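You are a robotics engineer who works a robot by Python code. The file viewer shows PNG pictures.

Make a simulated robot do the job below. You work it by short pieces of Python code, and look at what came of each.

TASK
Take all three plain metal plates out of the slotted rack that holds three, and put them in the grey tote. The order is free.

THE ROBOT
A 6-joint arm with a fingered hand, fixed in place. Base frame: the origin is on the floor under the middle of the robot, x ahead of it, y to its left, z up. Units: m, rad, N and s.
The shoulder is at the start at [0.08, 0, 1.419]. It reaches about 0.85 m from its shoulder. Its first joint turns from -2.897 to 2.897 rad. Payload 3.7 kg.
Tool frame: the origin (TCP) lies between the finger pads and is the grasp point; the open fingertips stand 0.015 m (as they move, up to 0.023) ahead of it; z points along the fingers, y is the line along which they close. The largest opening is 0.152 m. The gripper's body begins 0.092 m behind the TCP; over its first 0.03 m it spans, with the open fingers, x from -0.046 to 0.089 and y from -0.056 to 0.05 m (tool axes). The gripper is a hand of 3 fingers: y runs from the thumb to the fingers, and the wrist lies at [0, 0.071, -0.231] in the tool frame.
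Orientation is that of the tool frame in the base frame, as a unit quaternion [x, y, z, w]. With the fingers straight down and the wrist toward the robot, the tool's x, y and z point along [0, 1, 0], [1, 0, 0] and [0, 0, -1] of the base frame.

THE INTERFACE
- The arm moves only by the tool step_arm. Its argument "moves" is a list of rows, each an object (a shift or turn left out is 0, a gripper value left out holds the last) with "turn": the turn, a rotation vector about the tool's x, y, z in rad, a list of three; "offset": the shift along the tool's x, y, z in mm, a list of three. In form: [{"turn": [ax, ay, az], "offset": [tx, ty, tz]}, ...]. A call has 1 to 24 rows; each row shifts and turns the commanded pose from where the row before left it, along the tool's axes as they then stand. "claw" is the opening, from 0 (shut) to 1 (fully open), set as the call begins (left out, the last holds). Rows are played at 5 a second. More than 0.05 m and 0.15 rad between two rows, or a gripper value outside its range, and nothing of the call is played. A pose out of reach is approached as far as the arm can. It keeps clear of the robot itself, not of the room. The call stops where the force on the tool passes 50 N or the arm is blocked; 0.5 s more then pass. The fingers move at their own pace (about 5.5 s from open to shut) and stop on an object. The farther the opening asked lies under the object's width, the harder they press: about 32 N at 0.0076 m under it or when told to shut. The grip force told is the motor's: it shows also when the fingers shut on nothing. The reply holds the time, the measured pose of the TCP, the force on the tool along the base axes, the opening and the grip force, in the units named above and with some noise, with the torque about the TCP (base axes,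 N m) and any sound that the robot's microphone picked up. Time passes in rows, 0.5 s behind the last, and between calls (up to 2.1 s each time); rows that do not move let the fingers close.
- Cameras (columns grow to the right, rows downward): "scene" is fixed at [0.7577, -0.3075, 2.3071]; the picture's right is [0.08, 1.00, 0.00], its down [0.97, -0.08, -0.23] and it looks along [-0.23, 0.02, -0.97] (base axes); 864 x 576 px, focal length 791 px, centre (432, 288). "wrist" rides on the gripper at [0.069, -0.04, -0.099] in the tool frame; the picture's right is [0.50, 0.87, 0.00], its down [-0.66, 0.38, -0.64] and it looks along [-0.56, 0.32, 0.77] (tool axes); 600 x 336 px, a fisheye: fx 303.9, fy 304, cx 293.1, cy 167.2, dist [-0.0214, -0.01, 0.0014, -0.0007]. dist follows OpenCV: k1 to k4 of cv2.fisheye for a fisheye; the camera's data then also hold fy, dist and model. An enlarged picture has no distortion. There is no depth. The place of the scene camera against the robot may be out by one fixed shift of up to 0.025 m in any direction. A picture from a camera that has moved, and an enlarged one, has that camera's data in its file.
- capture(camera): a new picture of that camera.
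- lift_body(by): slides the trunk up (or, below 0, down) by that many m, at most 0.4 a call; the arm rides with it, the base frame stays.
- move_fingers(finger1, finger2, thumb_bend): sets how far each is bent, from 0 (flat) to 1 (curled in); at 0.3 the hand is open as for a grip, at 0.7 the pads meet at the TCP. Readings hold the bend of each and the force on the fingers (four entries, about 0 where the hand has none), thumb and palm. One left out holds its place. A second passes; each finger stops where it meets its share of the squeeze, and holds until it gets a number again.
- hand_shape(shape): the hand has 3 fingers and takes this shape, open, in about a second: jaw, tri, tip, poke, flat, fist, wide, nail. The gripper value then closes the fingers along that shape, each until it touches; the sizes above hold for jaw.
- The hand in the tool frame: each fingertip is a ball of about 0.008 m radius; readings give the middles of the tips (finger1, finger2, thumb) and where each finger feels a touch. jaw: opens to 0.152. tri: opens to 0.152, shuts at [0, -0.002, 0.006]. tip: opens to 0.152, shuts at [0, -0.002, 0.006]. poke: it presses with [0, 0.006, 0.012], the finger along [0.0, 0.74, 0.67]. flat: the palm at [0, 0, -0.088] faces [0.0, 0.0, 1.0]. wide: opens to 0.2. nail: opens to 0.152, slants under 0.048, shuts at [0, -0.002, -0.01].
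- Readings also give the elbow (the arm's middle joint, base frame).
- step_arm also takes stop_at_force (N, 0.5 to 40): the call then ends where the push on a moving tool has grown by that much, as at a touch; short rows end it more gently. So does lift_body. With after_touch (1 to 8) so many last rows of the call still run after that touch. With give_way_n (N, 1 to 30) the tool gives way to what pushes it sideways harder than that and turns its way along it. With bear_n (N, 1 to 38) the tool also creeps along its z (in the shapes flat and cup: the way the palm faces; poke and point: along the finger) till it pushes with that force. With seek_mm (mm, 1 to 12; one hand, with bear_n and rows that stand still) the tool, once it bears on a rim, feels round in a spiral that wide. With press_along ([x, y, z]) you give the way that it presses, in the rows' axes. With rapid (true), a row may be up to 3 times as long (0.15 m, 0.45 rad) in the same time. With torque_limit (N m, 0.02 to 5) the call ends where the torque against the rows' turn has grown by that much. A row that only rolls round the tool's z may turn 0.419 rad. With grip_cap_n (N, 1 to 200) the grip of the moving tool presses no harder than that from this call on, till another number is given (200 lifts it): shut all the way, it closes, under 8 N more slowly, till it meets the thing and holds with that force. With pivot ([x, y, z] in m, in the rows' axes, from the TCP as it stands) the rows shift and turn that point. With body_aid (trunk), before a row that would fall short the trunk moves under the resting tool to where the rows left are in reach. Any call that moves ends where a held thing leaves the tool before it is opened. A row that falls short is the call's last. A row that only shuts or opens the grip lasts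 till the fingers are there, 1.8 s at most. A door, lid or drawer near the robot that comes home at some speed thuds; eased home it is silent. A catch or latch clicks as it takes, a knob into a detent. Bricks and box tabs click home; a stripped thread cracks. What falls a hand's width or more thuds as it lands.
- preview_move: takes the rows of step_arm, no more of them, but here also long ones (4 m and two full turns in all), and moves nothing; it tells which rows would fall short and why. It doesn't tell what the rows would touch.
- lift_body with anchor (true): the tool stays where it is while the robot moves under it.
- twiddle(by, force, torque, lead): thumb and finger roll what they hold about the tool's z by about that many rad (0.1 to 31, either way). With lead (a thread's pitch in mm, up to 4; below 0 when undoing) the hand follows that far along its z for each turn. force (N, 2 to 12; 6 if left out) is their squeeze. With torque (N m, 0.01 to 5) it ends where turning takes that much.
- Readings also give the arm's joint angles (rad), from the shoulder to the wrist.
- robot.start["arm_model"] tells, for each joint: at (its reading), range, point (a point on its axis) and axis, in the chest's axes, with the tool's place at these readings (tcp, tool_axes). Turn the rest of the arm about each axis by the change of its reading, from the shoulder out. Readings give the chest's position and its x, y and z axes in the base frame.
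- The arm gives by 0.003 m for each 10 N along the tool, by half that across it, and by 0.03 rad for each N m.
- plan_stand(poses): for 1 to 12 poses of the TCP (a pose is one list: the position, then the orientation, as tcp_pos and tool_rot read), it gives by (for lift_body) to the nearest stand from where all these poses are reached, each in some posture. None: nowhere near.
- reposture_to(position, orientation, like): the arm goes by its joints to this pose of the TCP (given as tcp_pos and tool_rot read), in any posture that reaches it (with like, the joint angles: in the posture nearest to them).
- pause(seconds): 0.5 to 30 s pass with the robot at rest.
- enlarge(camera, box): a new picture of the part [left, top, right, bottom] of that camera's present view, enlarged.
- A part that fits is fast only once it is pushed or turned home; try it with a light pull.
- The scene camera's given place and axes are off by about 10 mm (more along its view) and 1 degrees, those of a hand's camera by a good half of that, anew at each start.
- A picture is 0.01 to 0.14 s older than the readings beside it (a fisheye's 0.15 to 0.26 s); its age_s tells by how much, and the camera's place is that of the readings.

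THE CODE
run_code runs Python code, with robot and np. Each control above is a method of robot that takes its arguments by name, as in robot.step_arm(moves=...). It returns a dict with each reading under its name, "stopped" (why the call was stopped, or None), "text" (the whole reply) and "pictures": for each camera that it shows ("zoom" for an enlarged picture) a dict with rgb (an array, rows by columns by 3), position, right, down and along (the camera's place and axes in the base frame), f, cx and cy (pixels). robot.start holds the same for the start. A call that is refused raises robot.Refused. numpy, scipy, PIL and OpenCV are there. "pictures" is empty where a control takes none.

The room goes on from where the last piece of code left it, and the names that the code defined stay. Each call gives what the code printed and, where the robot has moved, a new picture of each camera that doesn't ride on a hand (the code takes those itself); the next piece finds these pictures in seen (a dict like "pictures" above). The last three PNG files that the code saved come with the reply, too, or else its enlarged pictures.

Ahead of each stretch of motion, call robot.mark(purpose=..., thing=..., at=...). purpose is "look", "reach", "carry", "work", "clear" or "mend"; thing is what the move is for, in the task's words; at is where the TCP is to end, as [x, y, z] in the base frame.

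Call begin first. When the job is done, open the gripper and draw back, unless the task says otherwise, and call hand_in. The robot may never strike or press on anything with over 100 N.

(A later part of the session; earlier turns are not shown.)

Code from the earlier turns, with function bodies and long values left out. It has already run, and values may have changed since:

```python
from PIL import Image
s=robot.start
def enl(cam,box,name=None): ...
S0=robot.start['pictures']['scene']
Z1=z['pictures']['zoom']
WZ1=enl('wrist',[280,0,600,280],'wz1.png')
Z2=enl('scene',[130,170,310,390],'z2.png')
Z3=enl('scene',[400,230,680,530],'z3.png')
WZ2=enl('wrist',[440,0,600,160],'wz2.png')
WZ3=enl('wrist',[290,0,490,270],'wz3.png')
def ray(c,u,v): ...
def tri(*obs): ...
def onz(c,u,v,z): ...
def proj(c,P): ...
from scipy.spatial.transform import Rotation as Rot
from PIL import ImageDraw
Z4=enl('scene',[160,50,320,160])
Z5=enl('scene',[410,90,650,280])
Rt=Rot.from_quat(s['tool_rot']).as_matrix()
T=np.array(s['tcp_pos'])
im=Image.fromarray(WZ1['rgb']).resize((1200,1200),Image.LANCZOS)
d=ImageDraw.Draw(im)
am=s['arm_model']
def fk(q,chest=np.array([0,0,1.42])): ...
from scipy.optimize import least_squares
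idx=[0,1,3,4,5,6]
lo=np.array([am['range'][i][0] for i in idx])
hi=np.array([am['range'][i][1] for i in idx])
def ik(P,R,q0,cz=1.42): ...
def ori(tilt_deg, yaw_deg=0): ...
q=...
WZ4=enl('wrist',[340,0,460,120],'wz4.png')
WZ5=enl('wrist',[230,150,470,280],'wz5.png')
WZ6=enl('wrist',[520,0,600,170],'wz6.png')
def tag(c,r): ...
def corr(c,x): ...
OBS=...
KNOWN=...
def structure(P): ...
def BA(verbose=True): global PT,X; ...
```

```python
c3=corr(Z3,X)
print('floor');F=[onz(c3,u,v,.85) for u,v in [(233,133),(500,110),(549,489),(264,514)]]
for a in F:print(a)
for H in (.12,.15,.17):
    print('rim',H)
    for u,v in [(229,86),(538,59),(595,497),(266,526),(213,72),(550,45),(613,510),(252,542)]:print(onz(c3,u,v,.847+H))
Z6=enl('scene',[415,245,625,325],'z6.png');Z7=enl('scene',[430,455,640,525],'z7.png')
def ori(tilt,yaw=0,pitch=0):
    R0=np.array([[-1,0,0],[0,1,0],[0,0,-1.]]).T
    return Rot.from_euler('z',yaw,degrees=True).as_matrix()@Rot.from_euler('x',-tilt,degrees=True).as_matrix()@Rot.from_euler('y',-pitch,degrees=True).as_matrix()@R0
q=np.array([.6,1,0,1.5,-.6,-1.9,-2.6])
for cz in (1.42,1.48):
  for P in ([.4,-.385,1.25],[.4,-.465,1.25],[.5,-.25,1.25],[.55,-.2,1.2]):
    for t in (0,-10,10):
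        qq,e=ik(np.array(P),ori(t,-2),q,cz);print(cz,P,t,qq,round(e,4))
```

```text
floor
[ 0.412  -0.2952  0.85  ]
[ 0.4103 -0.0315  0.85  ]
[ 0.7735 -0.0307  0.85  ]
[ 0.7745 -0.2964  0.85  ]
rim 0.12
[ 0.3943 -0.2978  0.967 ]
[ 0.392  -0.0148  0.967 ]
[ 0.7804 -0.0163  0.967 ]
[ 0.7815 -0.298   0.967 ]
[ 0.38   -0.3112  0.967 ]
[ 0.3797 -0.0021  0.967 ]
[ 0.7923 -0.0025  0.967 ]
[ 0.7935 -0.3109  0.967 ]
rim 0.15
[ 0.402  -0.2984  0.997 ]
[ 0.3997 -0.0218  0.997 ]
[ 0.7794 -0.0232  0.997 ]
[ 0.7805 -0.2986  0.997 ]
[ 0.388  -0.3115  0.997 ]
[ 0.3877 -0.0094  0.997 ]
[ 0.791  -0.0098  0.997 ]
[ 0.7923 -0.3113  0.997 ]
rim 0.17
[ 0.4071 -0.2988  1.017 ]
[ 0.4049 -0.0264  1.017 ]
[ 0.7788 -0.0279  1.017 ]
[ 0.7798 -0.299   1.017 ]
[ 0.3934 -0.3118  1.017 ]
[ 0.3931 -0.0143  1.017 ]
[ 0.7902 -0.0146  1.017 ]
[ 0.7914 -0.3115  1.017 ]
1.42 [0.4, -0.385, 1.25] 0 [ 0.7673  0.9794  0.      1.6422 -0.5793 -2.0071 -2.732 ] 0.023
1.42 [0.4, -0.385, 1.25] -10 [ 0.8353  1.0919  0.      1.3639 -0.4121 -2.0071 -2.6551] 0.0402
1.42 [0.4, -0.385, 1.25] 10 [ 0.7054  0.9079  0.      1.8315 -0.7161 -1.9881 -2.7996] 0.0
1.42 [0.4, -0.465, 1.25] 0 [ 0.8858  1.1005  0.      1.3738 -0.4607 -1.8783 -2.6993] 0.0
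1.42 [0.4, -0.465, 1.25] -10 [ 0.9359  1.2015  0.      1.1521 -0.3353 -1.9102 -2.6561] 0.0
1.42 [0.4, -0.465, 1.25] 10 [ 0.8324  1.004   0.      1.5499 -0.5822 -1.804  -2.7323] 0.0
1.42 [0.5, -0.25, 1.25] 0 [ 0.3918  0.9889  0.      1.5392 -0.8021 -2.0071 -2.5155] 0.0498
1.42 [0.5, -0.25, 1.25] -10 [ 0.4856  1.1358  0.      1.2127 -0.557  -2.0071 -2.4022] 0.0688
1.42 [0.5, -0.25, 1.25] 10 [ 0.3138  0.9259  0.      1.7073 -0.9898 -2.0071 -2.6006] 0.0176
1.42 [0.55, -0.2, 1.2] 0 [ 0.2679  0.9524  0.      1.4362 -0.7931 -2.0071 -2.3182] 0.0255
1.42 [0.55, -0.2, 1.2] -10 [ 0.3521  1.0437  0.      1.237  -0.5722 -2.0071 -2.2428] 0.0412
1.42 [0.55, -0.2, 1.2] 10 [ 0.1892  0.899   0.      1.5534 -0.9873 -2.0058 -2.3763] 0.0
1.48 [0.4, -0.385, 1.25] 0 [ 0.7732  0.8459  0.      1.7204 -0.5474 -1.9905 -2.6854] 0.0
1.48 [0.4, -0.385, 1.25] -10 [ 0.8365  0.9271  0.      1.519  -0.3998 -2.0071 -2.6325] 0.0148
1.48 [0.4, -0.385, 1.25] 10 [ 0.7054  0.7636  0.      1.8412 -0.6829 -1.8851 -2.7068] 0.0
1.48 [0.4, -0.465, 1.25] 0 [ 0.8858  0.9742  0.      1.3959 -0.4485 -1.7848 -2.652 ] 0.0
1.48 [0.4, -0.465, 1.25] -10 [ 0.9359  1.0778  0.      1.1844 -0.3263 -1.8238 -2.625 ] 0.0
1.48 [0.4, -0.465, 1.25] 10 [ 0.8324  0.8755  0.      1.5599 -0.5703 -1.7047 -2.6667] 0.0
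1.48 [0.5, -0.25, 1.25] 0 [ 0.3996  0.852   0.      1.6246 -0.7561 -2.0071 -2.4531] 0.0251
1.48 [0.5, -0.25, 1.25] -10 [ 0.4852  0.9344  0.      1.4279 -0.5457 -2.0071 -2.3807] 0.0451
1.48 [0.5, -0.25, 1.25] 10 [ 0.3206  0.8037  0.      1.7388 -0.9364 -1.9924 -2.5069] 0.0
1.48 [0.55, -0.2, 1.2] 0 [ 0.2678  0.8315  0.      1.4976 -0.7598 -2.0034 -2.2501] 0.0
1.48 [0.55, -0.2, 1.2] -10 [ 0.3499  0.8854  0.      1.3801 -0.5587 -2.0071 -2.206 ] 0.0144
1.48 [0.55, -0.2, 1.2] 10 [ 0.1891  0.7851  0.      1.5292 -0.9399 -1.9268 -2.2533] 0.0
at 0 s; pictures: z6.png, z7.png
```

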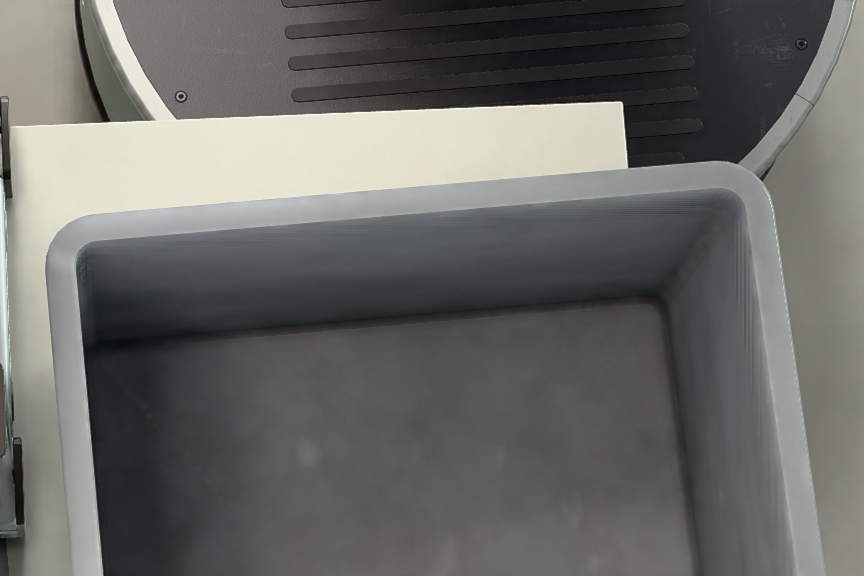

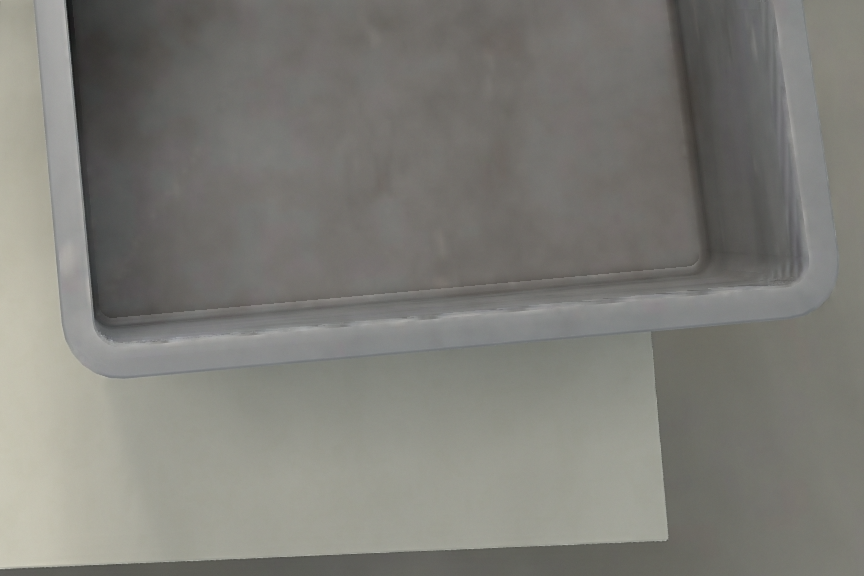

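```python
for cz in (1.42,1.48):
  for pit in (0,10):
    for P,t in (([.45,-.385,1.2],0),([.52,-.39,1.25],0),([.58,-.38,1.26],0),([.592,-.32,1.26],0),([.592,-.32,1.26],8),([.592,-.26,1.25],0),([.592,-.26,1.25],10),([.592,-.23,1.2],10)):
        qq,e=ik(np.array(P),ori(t,-2,pit),q,cz);print(cz,pit,P,t,qq,round(e,4))
from scipy.interpolate import PchipInterpolator
from scipy.spatial.transform import Slerp
CMD=[np.array(s['tcp_pos']),Rot.from_quat(s['tool_rot']).as_matrix()]
def rows_from(poses,start=None):
    p,R=start or CMD;rows=[]
    for p2,R2 in poses:
        rows.append({'offset':[float(a) for a in 1000*R.T@(p2-p)],'turn':[float(a) for a in Rot.from_matrix(R.T@R2).as_rotvec()]})
        p,R=p2,R2
    return rows
def spline(way,step=.03,rstep=.1,ease=True,start=None):
    p0,R0=start or CMD
    Ps=np.array([p0]+[np.array(a,float) for a,_ in way]);Rs=[R0]+[b for _,b in way]
    rv=np.array([Rot.from_matrix(R@R0.T).as_rotvec() for R in Rs])
    d=np.maximum(np.linalg.norm(np.diff(Ps,axis=0),axis=1)/step,np.linalg.norm(np.diff(rv,axis=0),axis=1)/rstep)
    t=np.r_[0,np.cumsum(d)];f=PchipInterpolator(t,np.c_[Ps,rv])
    n=int(np.ceil(t[-1]))+(2 if ease else 0)
    wv=np.ones(n)
    if ease and n>=4: wv[[0,-1]]=.35;wv[[1,-2]]=.7
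    tt=np.cumsum(wv)/wv.sum()*t[-1]
    return [(v[:3],Rot.from_rotvec(v[3:]).as_matrix()@R0) for v in f(np.minimum(tt,t[-1]))]
def show(r):
    print(r['text'])
def go(poses,**kw):
    global CMD,last
    r=robot.step_arm(moves=rows_from(poses),**kw);last=r
    if r['stopped']: CMD=[np.array(r['tcp_pos']),Rot.from_quat(r['tool_rot']).as_matrix()]
    else: CMD=[poses[-1][0].copy(),poses[-1][1].copy()]
    return r
RG=ori(13.4,-2.3)
topA=(PT['Atn']+PT['Atf'])/2
preA=topA-RG[:,2]*.06+RG[:,1]*.006
path=spline([(preA+np.array([-.04,-.02,.035]),ori(11,-15)),(preA,RG)],step=.035,rstep=.12)
print(len(path),preA)
qq=np.array(s['joint angles'])
for P,R in path:
    qq,e=ik(P,R,qq);print(P,qq,round(e,4))
print(robot.preview_move(moves=rows_from(path))['text'])
```

```text
1.42 0 [0.45, -0.385, 1.2] 0 [ 0.7015  0.943   0.      1.5244 -0.5696 -1.9288 -2.5903] 0.0
1.42 0 [0.52, -0.39, 1.25] 0 [ 0.6257  1.1961  0.      1.1247 -0.5857 -1.8341 -2.461 ] 0.0
1.42 0 [0.58, -0.38, 1.26] 0 [ 0.5524  1.4074  0.      0.6499 -0.5946 -1.648  -2.262 ] 0.0
1.42 0 [0.592, -0.32, 1.26] 0 [ 0.4518  1.3109  0.      0.8831 -0.6493 -1.8089 -2.2722] 0.0
1.42 0 [0.592, -0.32, 1.26] 8 [ 0.4005  1.2378  0.      1.0109 -0.7897 -1.7852 -2.3019] 0.0
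1.42 0 [0.592, -0.26, 1.25] 0 [ 0.3532  1.2038  0.      1.1055 -0.7157 -1.9465 -2.2859] 0.0
1.42 0 [0.592, -0.26, 1.25] 10 [ 0.2843  1.1375  0.      1.1994 -0.8956 -1.8855 -2.3169] 0.0
1.42 0 [0.592, -0.23, 1.2] 10 [ 0.2299  1.0169  0.      1.2658 -0.9103 -1.8835 -2.246 ] 0.0
1.42 10 [0.45, -0.385, 1.2] 0 [ 0.7558  0.8723  0.      1.6887 -0.4341 -1.9213 -2.5147] 0.0
1.42 10 [0.52, -0.39, 1.25] 0 [ 0.6692  1.1007  0.      1.3548 -0.4739 -1.849  -2.4177] 0.0
1.42 10 [0.58, -0.38, 1.26] 0 [ 0.588   1.2423  0.      1.038  -0.5034 -1.7208 -2.2823] 0.0
1.42 10 [0.592, -0.32, 1.26] 0 [ 0.4821  1.1801  0.      1.1965 -0.5727 -1.8429 -2.2652] 0.0
1.42 10 [0.592, -0.32, 1.26] 8 [ 0.4288  1.1202  0.      1.2932 -0.7069 -1.7924 -2.3002] 0.0
1.42 10 [0.592, -0.26, 1.25] 0 [ 0.3778  1.0945  0.      1.3714 -0.6494 -1.9555 -2.2597] 0.0
1.42 10 [0.592, -0.26, 1.25] 10 [ 0.3053  1.0337  0.      1.4505 -0.8237 -1.8722 -2.3028] 0.0
1.42 10 [0.592, -0.23, 1.2] 10 [ 0.2469  0.9106  0.      1.5071 -0.8464 -1.8552 -2.2253] 0.0
1.48 0 [0.45, -0.385, 1.2] 0 [ 0.7015  0.8256  0.      1.5109 -0.5479 -1.8178 -2.5177] 0.0
1.48 0 [0.52, -0.39, 1.25] 0 [ 0.6257  1.0758  0.      1.1504 -0.5739 -1.755  -2.4078] 0.0
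1.48 0 [0.58, -0.38, 1.26] 0 [ 0.5523  1.2795  0.      0.712  -0.5928 -1.5935 -2.2252] 0.0
1.48 0 [0.592, -0.32, 1.26] 0 [ 0.4518  1.1882  0.      0.9263 -0.6393 -1.7452 -2.2234] 0.0
1.48 0 [0.592, -0.32, 1.26] 8 [ 0.4005  1.1198  0.      1.0373 -0.7779 -1.7204 -2.2362] 0.0
1.48 0 [0.592, -0.26, 1.25] 0 [ 0.3532  1.0838  0.      1.1315 -0.6942 -1.875  -2.2214] 0.0
1.48 0 [0.592, -0.26, 1.25] 10 [ 0.2843  1.0211  0.      1.2112 -0.8722 -1.8191 -2.2327] 0.0
1.48 0 [0.592, -0.23, 1.2] 10 [ 0.2299  0.9157  0.      1.2383 -0.8822 -1.803  -2.1416] 0.0
1.48 10 [0.45, -0.385, 1.2] 0 [ 0.7557  0.7474  0.      1.6733 -0.417  -1.7934 -2.4544] 0.0
1.48 10 [0.52, -0.39, 1.25] 0 [ 0.6692  0.9761  0.      1.3746 -0.4628 -1.7555 -2.3691] 0.0
1.48 10 [0.58, -0.38, 1.26] 0 [ 0.588   1.1207  0.      1.0714 -0.4987 -1.6436 -2.2398] 0.0
1.48 10 [0.592, -0.32, 1.26] 0 [ 0.4821  1.0564  0.      1.226  -0.5607 -1.7634 -2.2133] 0.0
1.48 10 [0.592, -0.32, 1.26] 8 [ 0.4288  0.998   0.      1.312  -0.6946 -1.7134 -2.2324] 0.0
1.48 10 [0.592, -0.26, 1.25] 0 [ 0.3777  0.9695  0.      1.391  -0.627  -1.8707 -2.193 ] 0.0
1.48 10 [0.592, -0.26, 1.25] 10 [ 0.3053  0.9104  0.      1.4584 -0.8013 -1.7928 -2.2161] 0.0
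1.48 10 [0.592, -0.23, 1.2] 10 [ 0.2469  0.8001  0.      1.4801 -0.8216 -1.7626 -2.1205] 0.0
15 [ 0.4002 -0.3432  1.1377]
[ 0.1764 -0.5663  1.2021] [ 1.2823  1.328   0.      0.6015 -0.7641 -2.0071 -1.6377] 0.0072
[ 0.1862 -0.5486  1.2019] [ 1.253   1.2827  0.      0.6912 -0.7942 -2.0071 -1.7311] 0.0198
[ 0.2008 -0.5246  1.2012] [ 1.2081  1.1799  0.      0.8981 -0.8442 -2.0071 -1.887 ] 0.0337
[ 0.2161 -0.502   1.2001] [ 1.1556  1.0521  0.      1.1598 -0.8983 -2.0071 -2.049 ] 0.0406
[ 0.2321 -0.4807  1.1986] [ 1.097   0.9522  0.      1.3681 -0.9379 -2.0071 -2.1786] 0.0415
[ 0.2487 -0.4606  1.1965] [ 1.0364  0.8803  0.      1.521  -0.9608 -2.0071 -2.2799] 0.0388
[ 0.2658 -0.4418  1.194 ] [ 0.9754  0.8261  0.      1.6382 -0.9706 -2.0071 -2.3627] 0.0339
[ 0.2834 -0.4242  1.191 ] [ 0.915   0.784   0.      1.7311 -0.9698 -2.0071 -2.4325] 0.0276
[ 0.3014 -0.4078  1.1874] [ 0.8561  0.7509  0.      1.8059 -0.9597 -2.0071 -2.4928] 0.02
[ 0.3199 -0.3925  1.1833] [ 0.7996  0.725   0.      1.8665 -0.9413 -2.0071 -2.5464] 0.0114
[ 0.3386 -0.3782  1.1787] [ 0.7463  0.705   0.      1.9158 -0.915  -2.0071 -2.5952] 0.0019
[ 0.3576 -0.3649  1.1735] [ 0.6941  0.6784  0.      1.9466 -0.8811 -1.9756 -2.6272] 0.0
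[ 0.3777 -0.3533  1.1608] [ 0.6447  0.6346  0.      1.9616 -0.8353 -1.9146 -2.633 ] 0.0
[ 0.3927 -0.3464  1.1453] [ 0.6128  0.5913  0.      1.9603 -0.797  -1.8502 -2.6195] 0.0
[ 0.4002 -0.3432  1.1377] [ 0.5979  0.571   0.      1.9568 -0.7783 -1.8161 -2.6137] 0.0
would fall short: row 1, 2, 3, 4, 5, 6 (row 1: joint 5 at its end (1 is at the shoulder); short by 0.01 m and 0.035 rad; another posture of the arm reaches the last pose; with body_aid the robot looks for a place from which the rows are in reach)
fingertips at the last pose, as now bent (base frame): [[0.33, -0.301, 1.122], [0.476, -0.307, 1.122], [0.398, -0.426, 1.151]]
at 0 s; pictures: scene
```

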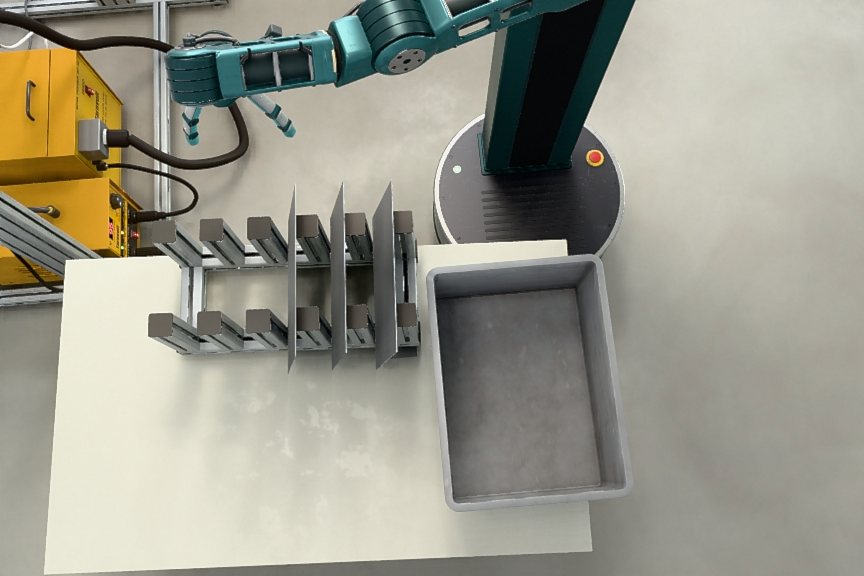

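```python
path=spline([([.29,-.535,1.18],ori(6,-50)),([.38,-.41,1.16],ori(12,-14)),(preA,RG)],step=.035,rstep=.125)
def check(path,q0=None,v=False):
    qq=np.array(q0 if q0 is not None else last['joint angles']);worst=0;mm=9
    for P,R in path:
        qq,e=ik(P,R,qq,last['chest position'][2]);worst=max(worst,e);mm=min(mm,np.min(np.minimum(qq[idx]-lo,hi-qq[idx])))
        if v:print(P,qq,round(e,4))
    rr=rows_from(path)
    print('rows',len(path),'err',round(worst,4),'margin',round(mm,3),'max step',max(np.linalg.norm(r['offset']) for r in rr),max(np.linalg.norm(r['turn']) for r in rr))
last=s
check(path,v=True)
print(robot.preview_move(moves=rows_from(path))['text'])
```

```text
[ 0.1794 -0.5752  1.2008] [ 1.2802  1.3334  0.      0.5885 -0.7586 -1.996  -1.623 ] 0.0
[ 0.1947 -0.5736  1.1981] [ 1.2476  1.3079  0.      0.6333 -0.7759 -1.9744 -1.6818] 0.0
[ 0.216  -0.5689  1.1942] [ 1.2014  1.2593  0.      0.7255 -0.8    -1.9522 -1.775 ] 0.0
[ 0.2368 -0.5618  1.1904] [ 1.1555  1.2053  0.      0.8298 -0.8195 -1.9321 -1.8707] 0.0
[ 0.2569 -0.5529  1.1866] [ 1.11    1.1511  0.      0.9342 -0.8323 -1.9105 -1.964 ] 0.0
[ 0.2765 -0.5427  1.1827] [ 1.0653  1.0991  0.      1.033  -0.8374 -1.886  -2.053 ] 0.0
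[ 0.2954 -0.5315  1.1789] [ 1.0215  1.0495  0.      1.1257 -0.8352 -1.8593 -2.138 ] 0.0
[ 0.3146 -0.5145  1.1756] [ 0.9712  0.9881  0.      1.2458 -0.833  -1.843  -2.2301] 0.0
[ 0.3337 -0.4915  1.1724] [ 0.9138  0.9189  0.      1.3832 -0.83   -1.8351 -2.3231] 0.0
[ 0.3518 -0.4646  1.169 ] [ 0.852   0.849   0.      1.5197 -0.8241 -1.8308 -2.409 ] 0.0
[ 0.3678 -0.436   1.1649] [ 0.7893  0.7819  0.      1.6454 -0.8143 -1.8278 -2.4834] 0.0
[ 0.381  -0.4076  1.1595] [ 0.73    0.7189  0.      1.7556 -0.7997 -1.825  -2.5442] 0.0
[ 0.3915 -0.3775  1.1504] [ 0.6688  0.6503  0.      1.857  -0.7866 -1.8214 -2.5871] 0.0
[ 0.3976 -0.3548  1.1421] [ 0.6221  0.5978  0.      1.9245 -0.7807 -1.8181 -2.6067] 0.0
[ 0.4002 -0.3432  1.1377] [ 0.5979  0.5713  0.      1.9569 -0.7784 -1.8163 -2.614 ] 0.0
rows 15 err 0.0 margin 0.011 max step 33.11015393280964 0.12793476009336116
every row is in reach
fingertips at the last pose, as now bent (base frame): [[0.33, -0.301, 1.122], [0.475, -0.307, 1.122], [0.398, -0.426, 1.151]]
at 0 s; pictures: scene
```

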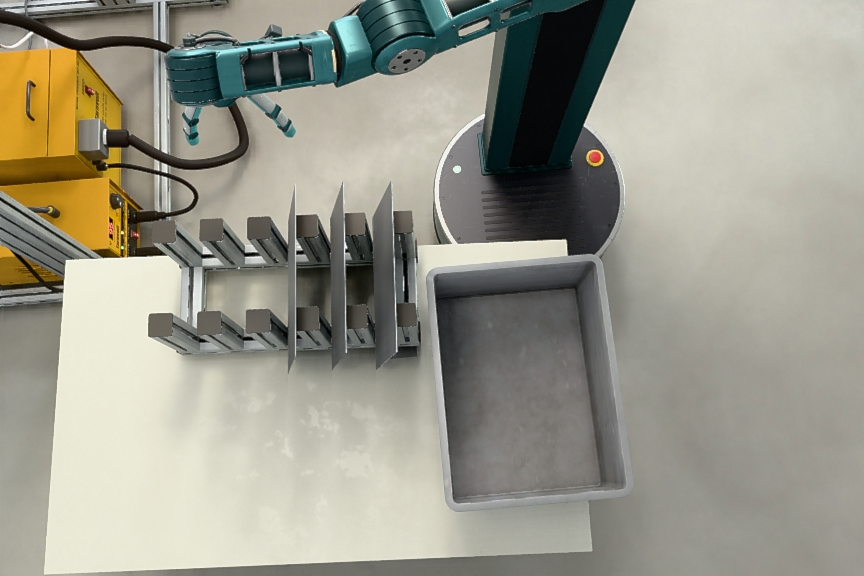

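```python
robot.mark(purpose='reach',thing='first metal plate',at=[float(a) for a in preA])
r=go(path,claw=0.35);show(r)
r1=r
W1=robot.capture(camera='wrist');print(W1['text']);Image.fromarray(W1['pictures']['wrist']['rgb']).save('w.png')
WA=tag(enl('wrist',[0,0,600,336],'wa.png'),r);print({k:v for k,v in WA.items() if k!='rgb'})
```

```text
time: 3.5
tcp_pos: [0.4024, -0.3435, 1.1378]
tool_rot: [0.022, 0.993, -0.118, -0.003]
contact_force: [-0.2, -1.2, 0.4]
wrist_torque: [0.01, 0.01, -0.03]
width: 0.0521
grasp_force: 0.1
shape: jaw
bend: [0.56, 0.56, 0.56]
finger forces: [0.0, 0.0, 0.0, 0.0, 0.1, 0.0]
fingertips: [[0.0301, 0.0178, 0.0069], [-0.0307, 0.0161, 0.0058], [0.0003, -0.0346, 0.0059]]
joint angles: [0.593, 0.574, 0.0, 1.951, -0.784, -1.817, -2.608]
elbow: [0.2574, -0.1208, 1.1524]
joints allow a turn about the tool's z of: [0.524, -0.349]
trunk travel left (down, up): [-0.78, 0.06]
chest position: [0.0004, 0.0004, 1.4199]
chest axes: [[1.0, 0.0, -0.0001], [0.0, 1.0, 0.0], [0.0001, 0.0, 1.0]]
taken
{'position': array([ 0.3327, -0.3547,  1.2436]), 'right': array([-0.4622,  0.8636, -0.2012]), 'down': array([0.6852, 0.4919, 0.5371]), 'along': array([ 0.5628,  0.1104, -0.8192]), 'f': 139.9, 'cx': 299.8, 'cy': 299.8, 'age_s': 0.169, 'T': array([ 0.4024, -0.3435,  1.1378]), 'R': array([[-0.999 ,  0.043 , -0.0111],
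       [ 0.0444,  0.9712, -0.2341],
       [ 0.0008, -0.2344, -0.9721]])}
at 4 s; pictures: scene, w.png, wa.png
```

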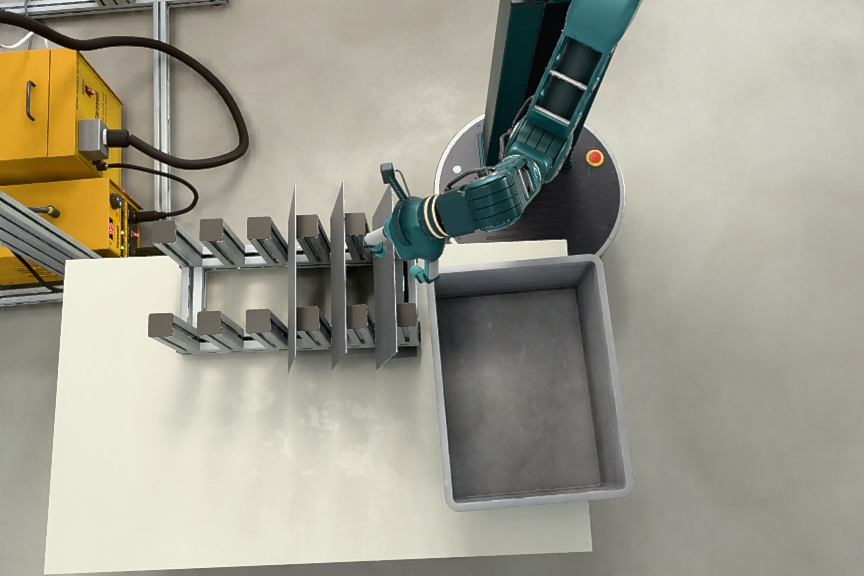

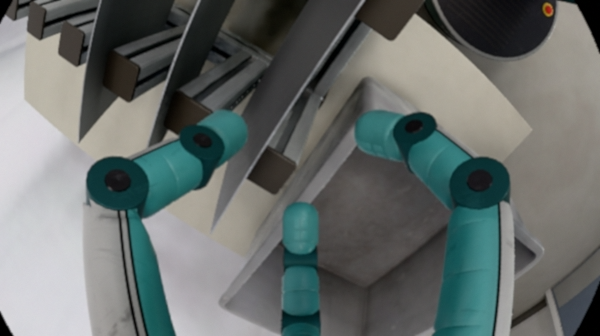

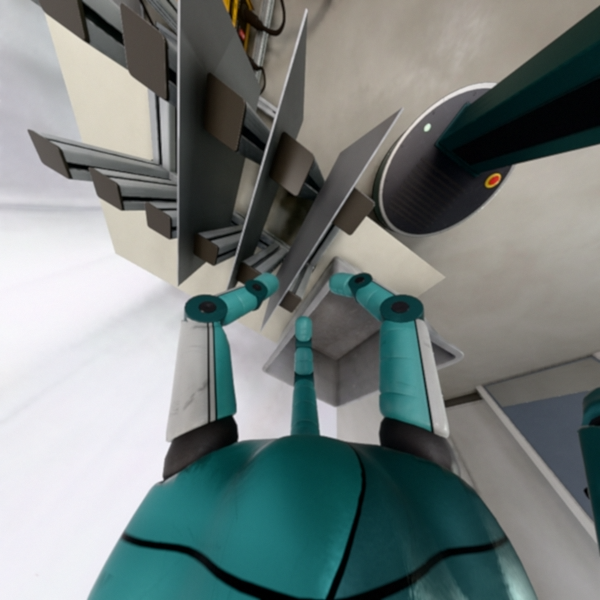

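```python
WA1=tag(enl('wrist',[120,40,340,280],'wa1.png'),r)
WA2=tag(enl('wrist',[300,60,560,320],'wa2.png'),r)
WA3=tag(enl('wrist',[70,90,530,250],'wa3.png'),r)
for q in (WA1,WA2,WA3): print(q['f'],q['cx'],q['cy'])
for nm,c in (('WA',WA),('WA1',WA1),('WA2',WA2)):
    cc=corr(c,X)
    print(nm,{k:tuple(np.round(proj(cc,PT[k]),1)) for k in PT if (0<proj(cc,PT[k])).all() and (proj(cc,PT[k])<600).all()})
```

```text
622.1 466.4 320.5
404.2 -9.4 236.3
297.4 285.1 295.8
WA {'Atn': (np.float64(409.6), np.float64(93.7)), 'Atf': (np.float64(260.8), np.float64(330.0)), 'Abn': (np.float64(341.9), np.float64(148.6)), 'Abf': (np.float64(275.9), np.float64(274.4)), 'Btf': (np.float64(220.8), np.float64(306.5)), 'Bbn': (np.float64(303.9), np.float64(115.4)), 'Bbf': (np.float64(251.7), np.float64(258.4)), 'Ctf': (np.float64(177.0), np.float64(283.1)), 'Cbn': (np.float64(261.1), np.float64(83.6)), 'Cbf': (np.float64(225.8), np.float64(243.1)), 'p3n': (np.float64(145.1), np.float64(45.1)), 'p1f': (np.float64(47.9), np.float64(150.0)), 'p2f': (np.float64(105.8), np.float64(185.4)), 'tfr': (np.float64(114.8), np.float64(251.8)), 'tnl': (np.float64(447.6), np.float64(275.2)), 'tfl': (np.float64(317.8), np.float64(365.5))}
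WA1 {'Atf': (np.float64(293.0), np.float64(454.7)), 'Abf': (np.float64(360.2), np.float64(207.7)), 'Btf': (np.float64(115.2), np.float64(350.1)), 'Bbf': (np.float64(252.4), np.float64(136.2)), 'Cbf': (np.float64(137.3), np.float64(68.4))}
WA2 {'tnl': (np.float64(417.5), np.float64(165.3)), 'tfl': (np.float64(42.7), np.float64(426.1))}
at 4 s; pictures: wa1.png, wa2.png, wa3.png
```

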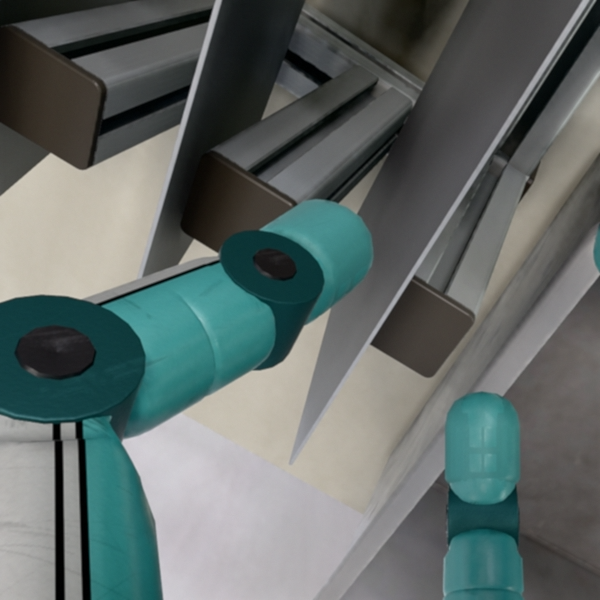

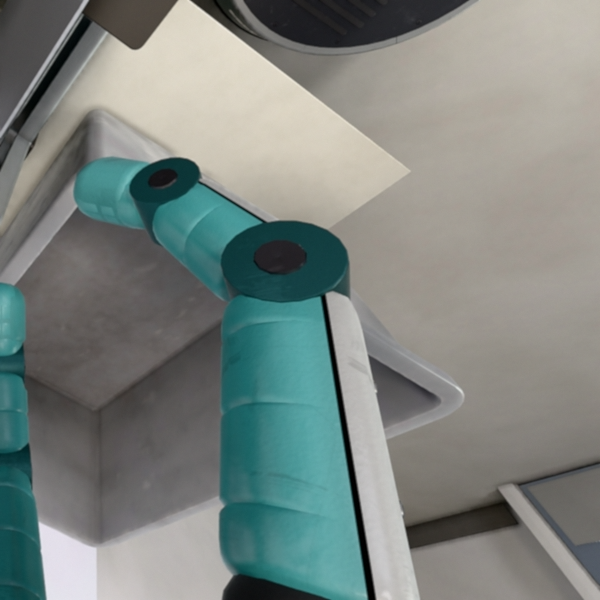

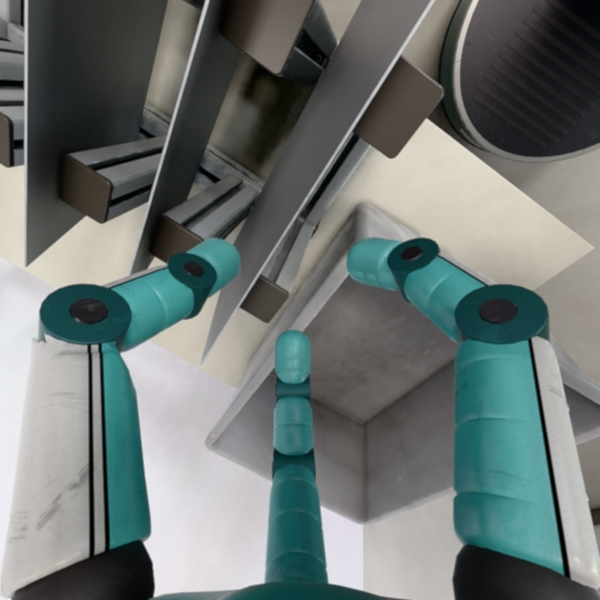

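```python
def sheet(items,name,half=15,k=8):
    n=len(items);cols=min(n,4);rows=(n+cols-1)//cols;S=2*half*k
    out=Image.new('RGB',(cols*(S+4),rows*(S+4)))
    for i,(c,u,v) in enumerate(items):
        u0,v0=int(round(u))-half,int(round(v))-half
        im=Image.fromarray(c['rgb']).crop((u0,v0,u0+2*half,v0+2*half)).resize((S,S),Image.BICUBIC);d=ImageDraw.Draw(im)
        a,b=(u-u0)*k,(v-v0)*k;d.ellipse([a-2,b-2,a+2,b+2],outline='red');d.text((2,2),f'{u},{v}',fill='yellow')
        out.paste(im,((i%cols)*(S+4),(i//cols)*(S+4)))
    out.save(name)
new={'Atn':(WA,401,108),'Btn':(WA,307,8),'Ctf':(WA3,26,266),'Atf':(WA1,291,464),'tnl':(WA2,411,171),'tfr':(WA,115,253),'p1f':(WA,49,154),'p2f':(WA,107,189)}
sheet(list(new.values()),'sh.png')
for k,o in new.items():
    if k[0]!='p':OBS[k].append(o)
OBS['floFL']=[(Z7,708,272),(WA2,98,411)]
BA()
for a in 'ABC':
    e=PT[a+'tf']-PT[a+'tn'];h=PT[a+'tn']-PT[a+'bn']
    print(a,np.linalg.norm(e),np.linalg.norm(h),'yaw',np.degrees(np.arctan2(e[1],e[0])),'lean',np.degrees(np.arccos(h[2]/np.linalg.norm(h))),(PT[a+'tf']+PT[a+'tn'])/2)
def fing(c,u,v,ang,off):
    cc=corr(c,X);o,d=ray(cc,u,v);o=c['R'].T@(o-c['T']);d=c['R'].T@d
    e=np.array([np.cos(ang),np.sin(ang),0]);n=np.array([-e[1],e[0],0]);n*=np.sign(n@o)
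    P=o+d*(off-o@n)/(d@n);return np.array([P@e,P[2]])
for nm,(u,v,off) in {'pip':(87,311,.0105),'dip':(193,269,.009),'tip':(217,262,0)}.items():print('thumb',nm,fing(WA3,u,v,-np.pi/2,off))
for nm,(u,v,off) in {'pip':(499,311,.0105),'dip':(412,253,.009),'tip':(370,262,0)}.items():print('f1',nm,fing(WA3,u,v,np.pi/6,off))
```

```text
cost 10.601023079740429 X [-0.0147 -0.0191  0.0082 -0.001   0.0051 -0.0056  0.0048 -0.0064  0.0011
  0.0032 -0.0056  0.0045]
Atn [ 0.2595 -0.3548  1.0807] [0.001  0.0009 0.0025] [0.3, 0.8, 1.2]
Atf [ 0.5475 -0.3673  1.0808] [0.0024 0.0019 0.0025] [0.4, 0.3, 0.3]
Abn [ 0.2576 -0.4005  0.8865] [0.0011 0.0011 0.0038] [1.2, 1.0]
Abf [ 0.5457 -0.4131  0.8865] [0.0024 0.002  0.0038] [0.1]
Btn [ 0.254  -0.4343  1.0806] [0.0009 0.001  0.0025] [0.2, 0.3, 0.1]
Btf [ 0.5417 -0.4471  1.0805] [0.0023 0.002  0.0025] [0.2, 0.6]
Bbn [ 0.2521 -0.4806  0.8864] [0.0011 0.0012 0.0037] [0.2, 1.0, 0.8]
Bbf [ 0.54   -0.4933  0.8863] [0.0025 0.0021 0.0038] [0.5]
Ctn [ 0.2533 -0.5143  1.0805] [0.0012 0.0013 0.0025] [0.2, 0.2]
Ctf [ 0.541  -0.5264  1.0806] [0.0024 0.0022 0.0025] [0.3, 0.3]
Cbn [ 0.2516 -0.5608  0.8862] [0.0013 0.0016 0.0038] [0.8, 0.7]
Cbf [ 0.5394 -0.5729  0.8863] [0.0026 0.0023 0.0038] [0.3]
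p1n [ 0.3041 -0.7436  1.0424] [0.0021 0.0025 0.0027] [0.3, 0.4]
p2n [ 0.3075 -0.6643  1.0425] [0.0018 0.0021 0.0027] [0.0, 0.0]
p3n [ 0.3111 -0.5843  1.0425] [0.0016 0.0017 0.0027] [0.2, 0.2]
p1f [ 0.4637 -0.7506  1.0426] [0.0026 0.0028 0.0027] [0.1, 0.2]
p2f [ 0.4672 -0.671   1.0425] [0.0024 0.0024 0.0027] [0.2, 0.2]
tfr [ 0.8492 -1.0224  0.8453] [0.0054 0.0052 0.0036] [0.3, 0.3, 0.6]
tnr [ 0.2777 -0.9973  0.8451] [0.0032 0.0041 0.0037] [0.3, 0.4]
tnl [ 0.3205 -0.0309  0.8452] [0.0022 0.0024 0.0037] [0.5, 0.5]
tfl [ 0.8941 -0.0567  0.8452] [0.0048 0.0042 0.0037] [0.0]
floFL [ 0.7844 -0.0249  0.8516] [0.0043 0.0039 0.004 ] [1.2, 1.1]
A 0.2882848274735428 0.19956227552578132 yaw -2.4937000144170054 lean 13.263535653263895 [ 0.4035 -0.361   1.0808]
B 0.2879995017045924 0.19969125397401907 yaw -2.554851311093836 lean 13.439966132568221 [ 0.3979 -0.4407  1.0806]
C 0.2878883757928022 0.19979419420949496 yaw -2.4009082238293793 lean 13.473023493278436 [ 0.3971 -0.5204  1.0806]
thumb pip [ 0.0615 -0.0487]
thumb dip [ 0.0436 -0.0174]
thumb tip [0.0357 0.0042]
f1 pip [ 0.0603 -0.0481]
f1 dip [ 0.0509 -0.0136]
f1 tip [0.0368 0.0032]
at 4 s; pictures: sh.png
```

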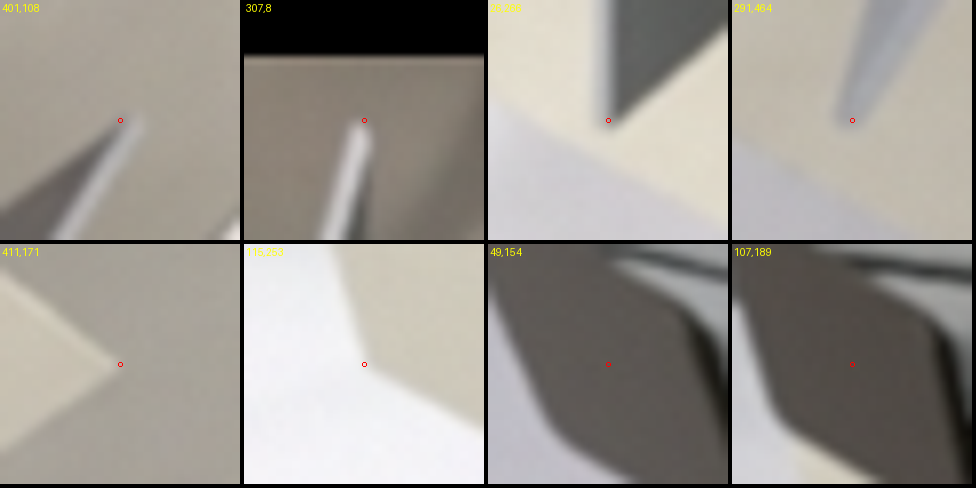

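```python
CMD[0]=CMD[0]+np.array([.0013,0,0.0003])
RG=ori(13.4,-2.5)
def grasp_pose(a,depth=.012):
    top=(PT[a+'tn']+PT[a+'tf'])/2
    return top+RG[:,2]*depth+RG[:,1]*.003
gA=grasp_pose('A');print(gA)
path=spline([(gA-RG[:,2]*.03,RG),(gA,RG)],step=.02);check(path)
robot.mark(purpose='reach',thing='first metal plate',at=[float(a) for a in gA])
r=go(path);show(r)
if not r['stopped'] and np.linalg.norm(r['contact_force'])<4:
    r=robot.step_arm(moves=[{'offset':[0,0,0]}]*3,claw=0.0);last=r;show(r)
WB=tag(enl('wrist',[170,60,430,260],'wb.png'),r)
```

```text
[ 0.4035 -0.3609  1.0684]
rows 6 err 0.0 margin 0.207 max step 17.540509234922723 0.0014000080890973767
time: 5.1
tcp_pos: [0.402, -0.3612, 1.0674]
tool_rot: [0.023, 0.993, -0.116, -0.003]
contact_force: [0.1, 0.8, 0.0]
wrist_torque: [-0.02, 0.03, 0.0]
width: 0.0521
grasp_force: 0.0
shape: jaw
bend: [0.56, 0.56, 0.56]
finger forces: [0.0, 0.0, 0.0, 0.1, 0.0, 0.0]
fingertips: [[0.0301, 0.0178, 0.0069], [-0.0307, 0.0161, 0.0058], [0.0003, -0.0346, 0.0059]]
joint angles: [0.63, 0.464, 0.0, 1.819, -0.735, -1.627, -2.457]
elbow: [0.2247, -0.1064, 1.1291]
joints allow a turn about the tool's z of: [0.698, -0.524]
trunk travel left (down, up): [-0.78, 0.06]
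chest position: [0.0004, 0.0003, 1.4199]
chest axes: [[1.0, 0.0, 0.0], [0.0, 1.0, 0.0001], [0.0, -0.0001, 1.0]]
time: 7.9
tcp_pos: [0.4018, -0.3619, 1.0667]
tool_rot: [0.023, 0.993, -0.117, -0.003]
contact_force: [0.5, -2.5, -0.3]
mean force: [-0.1, -0.76, -0.01]
wrist_torque: [-0.01, -0.01, 0.0]
width: 0.0027
grasp_force: 31.8
shape: jaw
bend: [0.71, 0.71, 0.69]
finger forces: [0.1, 0.0, 0.1, 0.0, 29.4, 0.0]
fingertips: [[0.0061, 0.0029, 0.0049], [-0.005, 0.0035, 0.0042], [0.0004, -0.0094, 0.0051]]
touch: [-, -, [0.0004, -0.0039, 0.005]]
joint angles: [0.63, 0.464, 0.0, 1.819, -0.735, -1.623, -2.456]
elbow: [0.2279, -0.1105, 1.1321]
joints allow a turn about the tool's z of: [0.698, -0.524]
trunk travel left (down, up): [-0.78, 0.06]
chest position: [-0.0001, -0.0017, 1.4191]
chest axes: [[1.0, -0.0002, -0.0001], [0.0002, 1.0, 0.0009], [0.0001, -0.0009, 1.0]]
at 8 s; pictures: scene, wb.png
```

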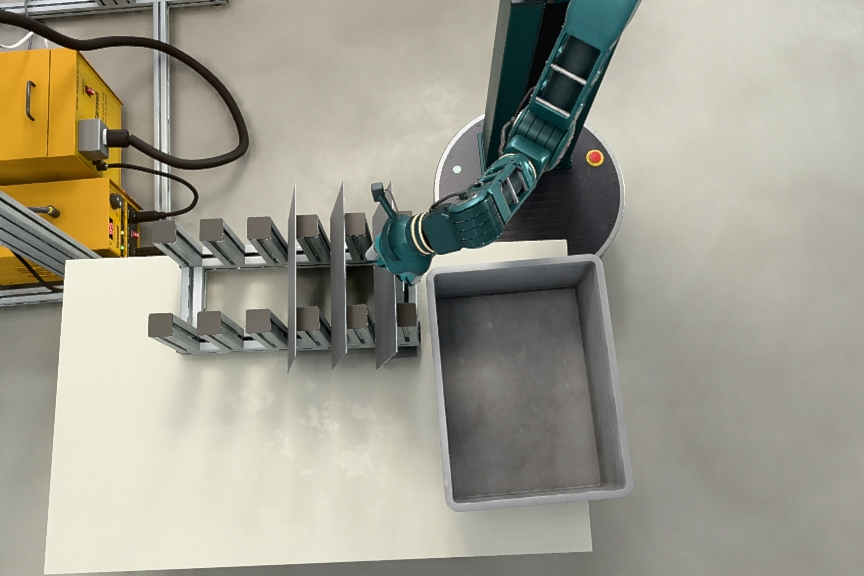

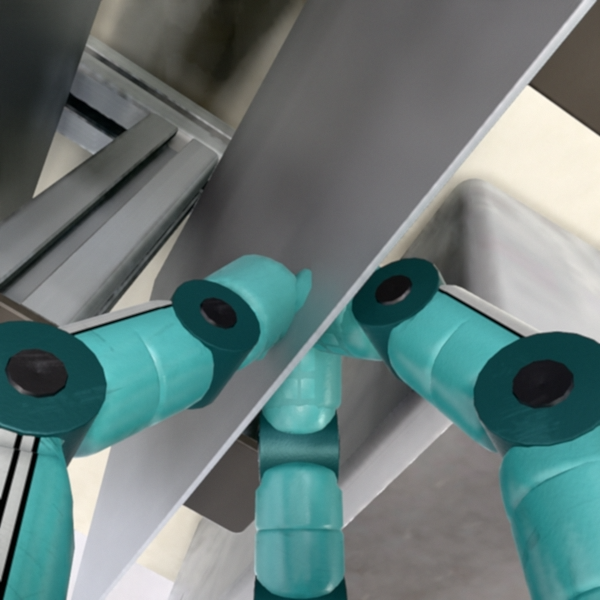

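```python
WB1=tag(enl('wrist',[255,125,345,205],'wb1.png'),r)
ZB=enl('scene',[340,170,460,380],'zb.png')
WB2=tag(enl('wrist',[0,0,600,336],'wb2.png'),r)
for nm,(u,v,off) in {'pip':(37,374,.0105),'dip':(219,313,.009),'tip':(255,300,0)}.items():print('thumb',nm,fing(WB,u,v,-np.pi/2,off))
for nm,(u,v,off) in {'pip':(543,384,.0105),'dip':(393,289,.009)}.items():print('f1',nm,fing(WB,u,v,np.pi/6,off))
def toolray(c,u,v):
    o,d=ray(corr(c,X),u,v);return c['R'].T@(o-c['T']),c['R'].T@d
for u,v in [(585,0),(320,331),(100,600)]:
    o,d=toolray(WB,u,v)
    for y in(-.003,-.005):print(o+d*(y-o[1])/d[1])
print({k:tuple(np.round(proj(corr(WB2,X),PT[k]),1)) for k in ('Atn','Atf','Abn','Abf')})
```

```text
thumb pip [ 0.0458 -0.0442]
thumb dip [ 0.0226 -0.017 ]
thumb tip [0.0118 0.003 ]
f1 pip [ 0.0395 -0.0429]
f1 dip [ 0.0228 -0.0105]
[ 0.0745 -0.003  -0.0106]
[ 0.0744 -0.005  -0.0146]
[ 0.0103 -0.003  -0.0118]
[ 0.0132 -0.005  -0.0158]
[-0.1128 -0.003  -0.0118]
[-0.1042 -0.005  -0.0157]
{'Atn': (np.float64(560.5), np.float64(0.6)), 'Atf': (np.float64(251.7), np.float64(374.4)), 'Abn': (np.float64(354.0), np.float64(144.8)), 'Abf': (np.float64(272.9), np.float64(291.4))}
at 8 s; pictures: wb1.png, zb.png, wb2.png
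```

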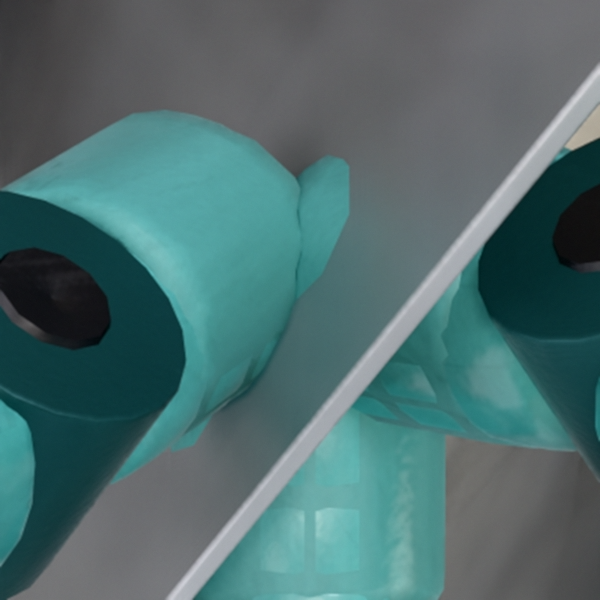

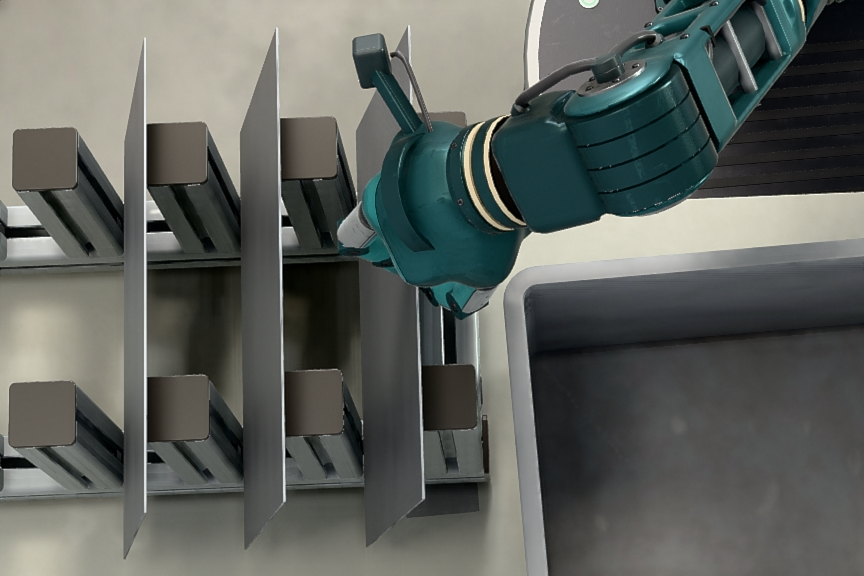

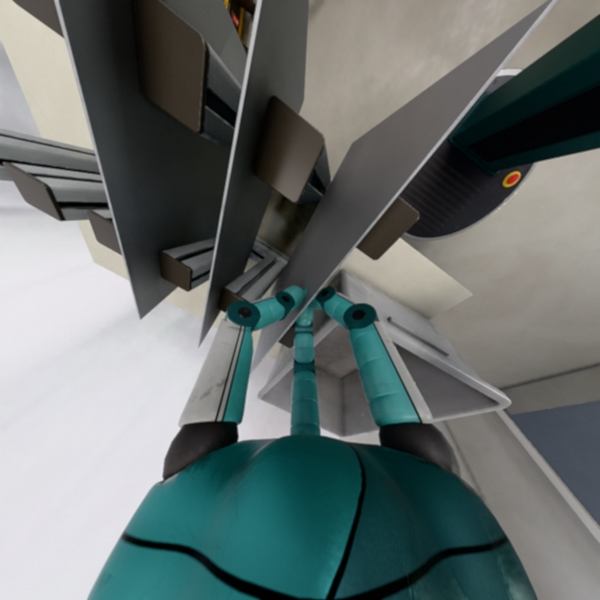

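```python
def slot_y(a,x): return {'A':-.3883,'B':-.4683,'C':-.5483}[a]-.0435*(x-.4035)
RV=ori(0,-2.5)
up1=np.array([gA[0]+.005,slot_y('A',gA[0]+.005)+.003,1.115])
path=spline([(gA+np.array([0,-.002,.012]),ori(11.8,-2.5)),(up1,RV)],step=.012,rstep=.05);check(path)
robot.mark(purpose='carry',thing='first metal plate',at=[.598,-.09,.875])
r=go(path+[path[-1]]*2);show(r)
WC=tag(enl('wrist',[170,60,430,260],'wc.png'),r)
WC2=tag(enl('wrist',[0,0,600,336],'wc2.png'),r)
ZC=enl('scene',[340,170,460,380],'zc.png')
```

```text
rows 8 err 0.0 margin 0.183 max step 8.869556991150661 0.047203718660422056
time: 10.0
tcp_pos: [0.4088, -0.3856, 1.1131]
tool_rot: [0.023, 1.0, 0.0, -0.003]
contact_force: [-0.6, -0.5, -7.4]
mean force: [0.15, -0.03, -6.64]
wrist_torque: [0.03, -0.01, 0.01]
width: 0.0025
grasp_force: 32.0
shape: jaw
bend: [0.71, 0.71, 0.69]
finger forces: [0.1, 0.0, 0.1, 0.0, 28.5, 0.0]
fingertips: [[0.0061, 0.0029, 0.0049], [-0.005, 0.0035, 0.0042], [0.0004, -0.0094, 0.0051]]
touch: [-, -, [-0.0002, -0.0037, 0.0049]]
joint angles: [0.759, 0.71, 0.0, 1.655, -0.529, -1.827, -2.566]
elbow: [0.2638, -0.1695, 1.1828]
joints allow a turn about the tool's z of: [0.524, -0.524]
trunk travel left (down, up): [-0.78, 0.06]
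chest position: [0.0015, -0.0013, 1.4201]
chest axes: [[1.0, -0.0001, -0.0007], [0.0001, 1.0, 0.0005], [0.0007, -0.0005, 1.0]]
at 10 s; pictures: scene, wc.png, wc2.png, zc.png
```

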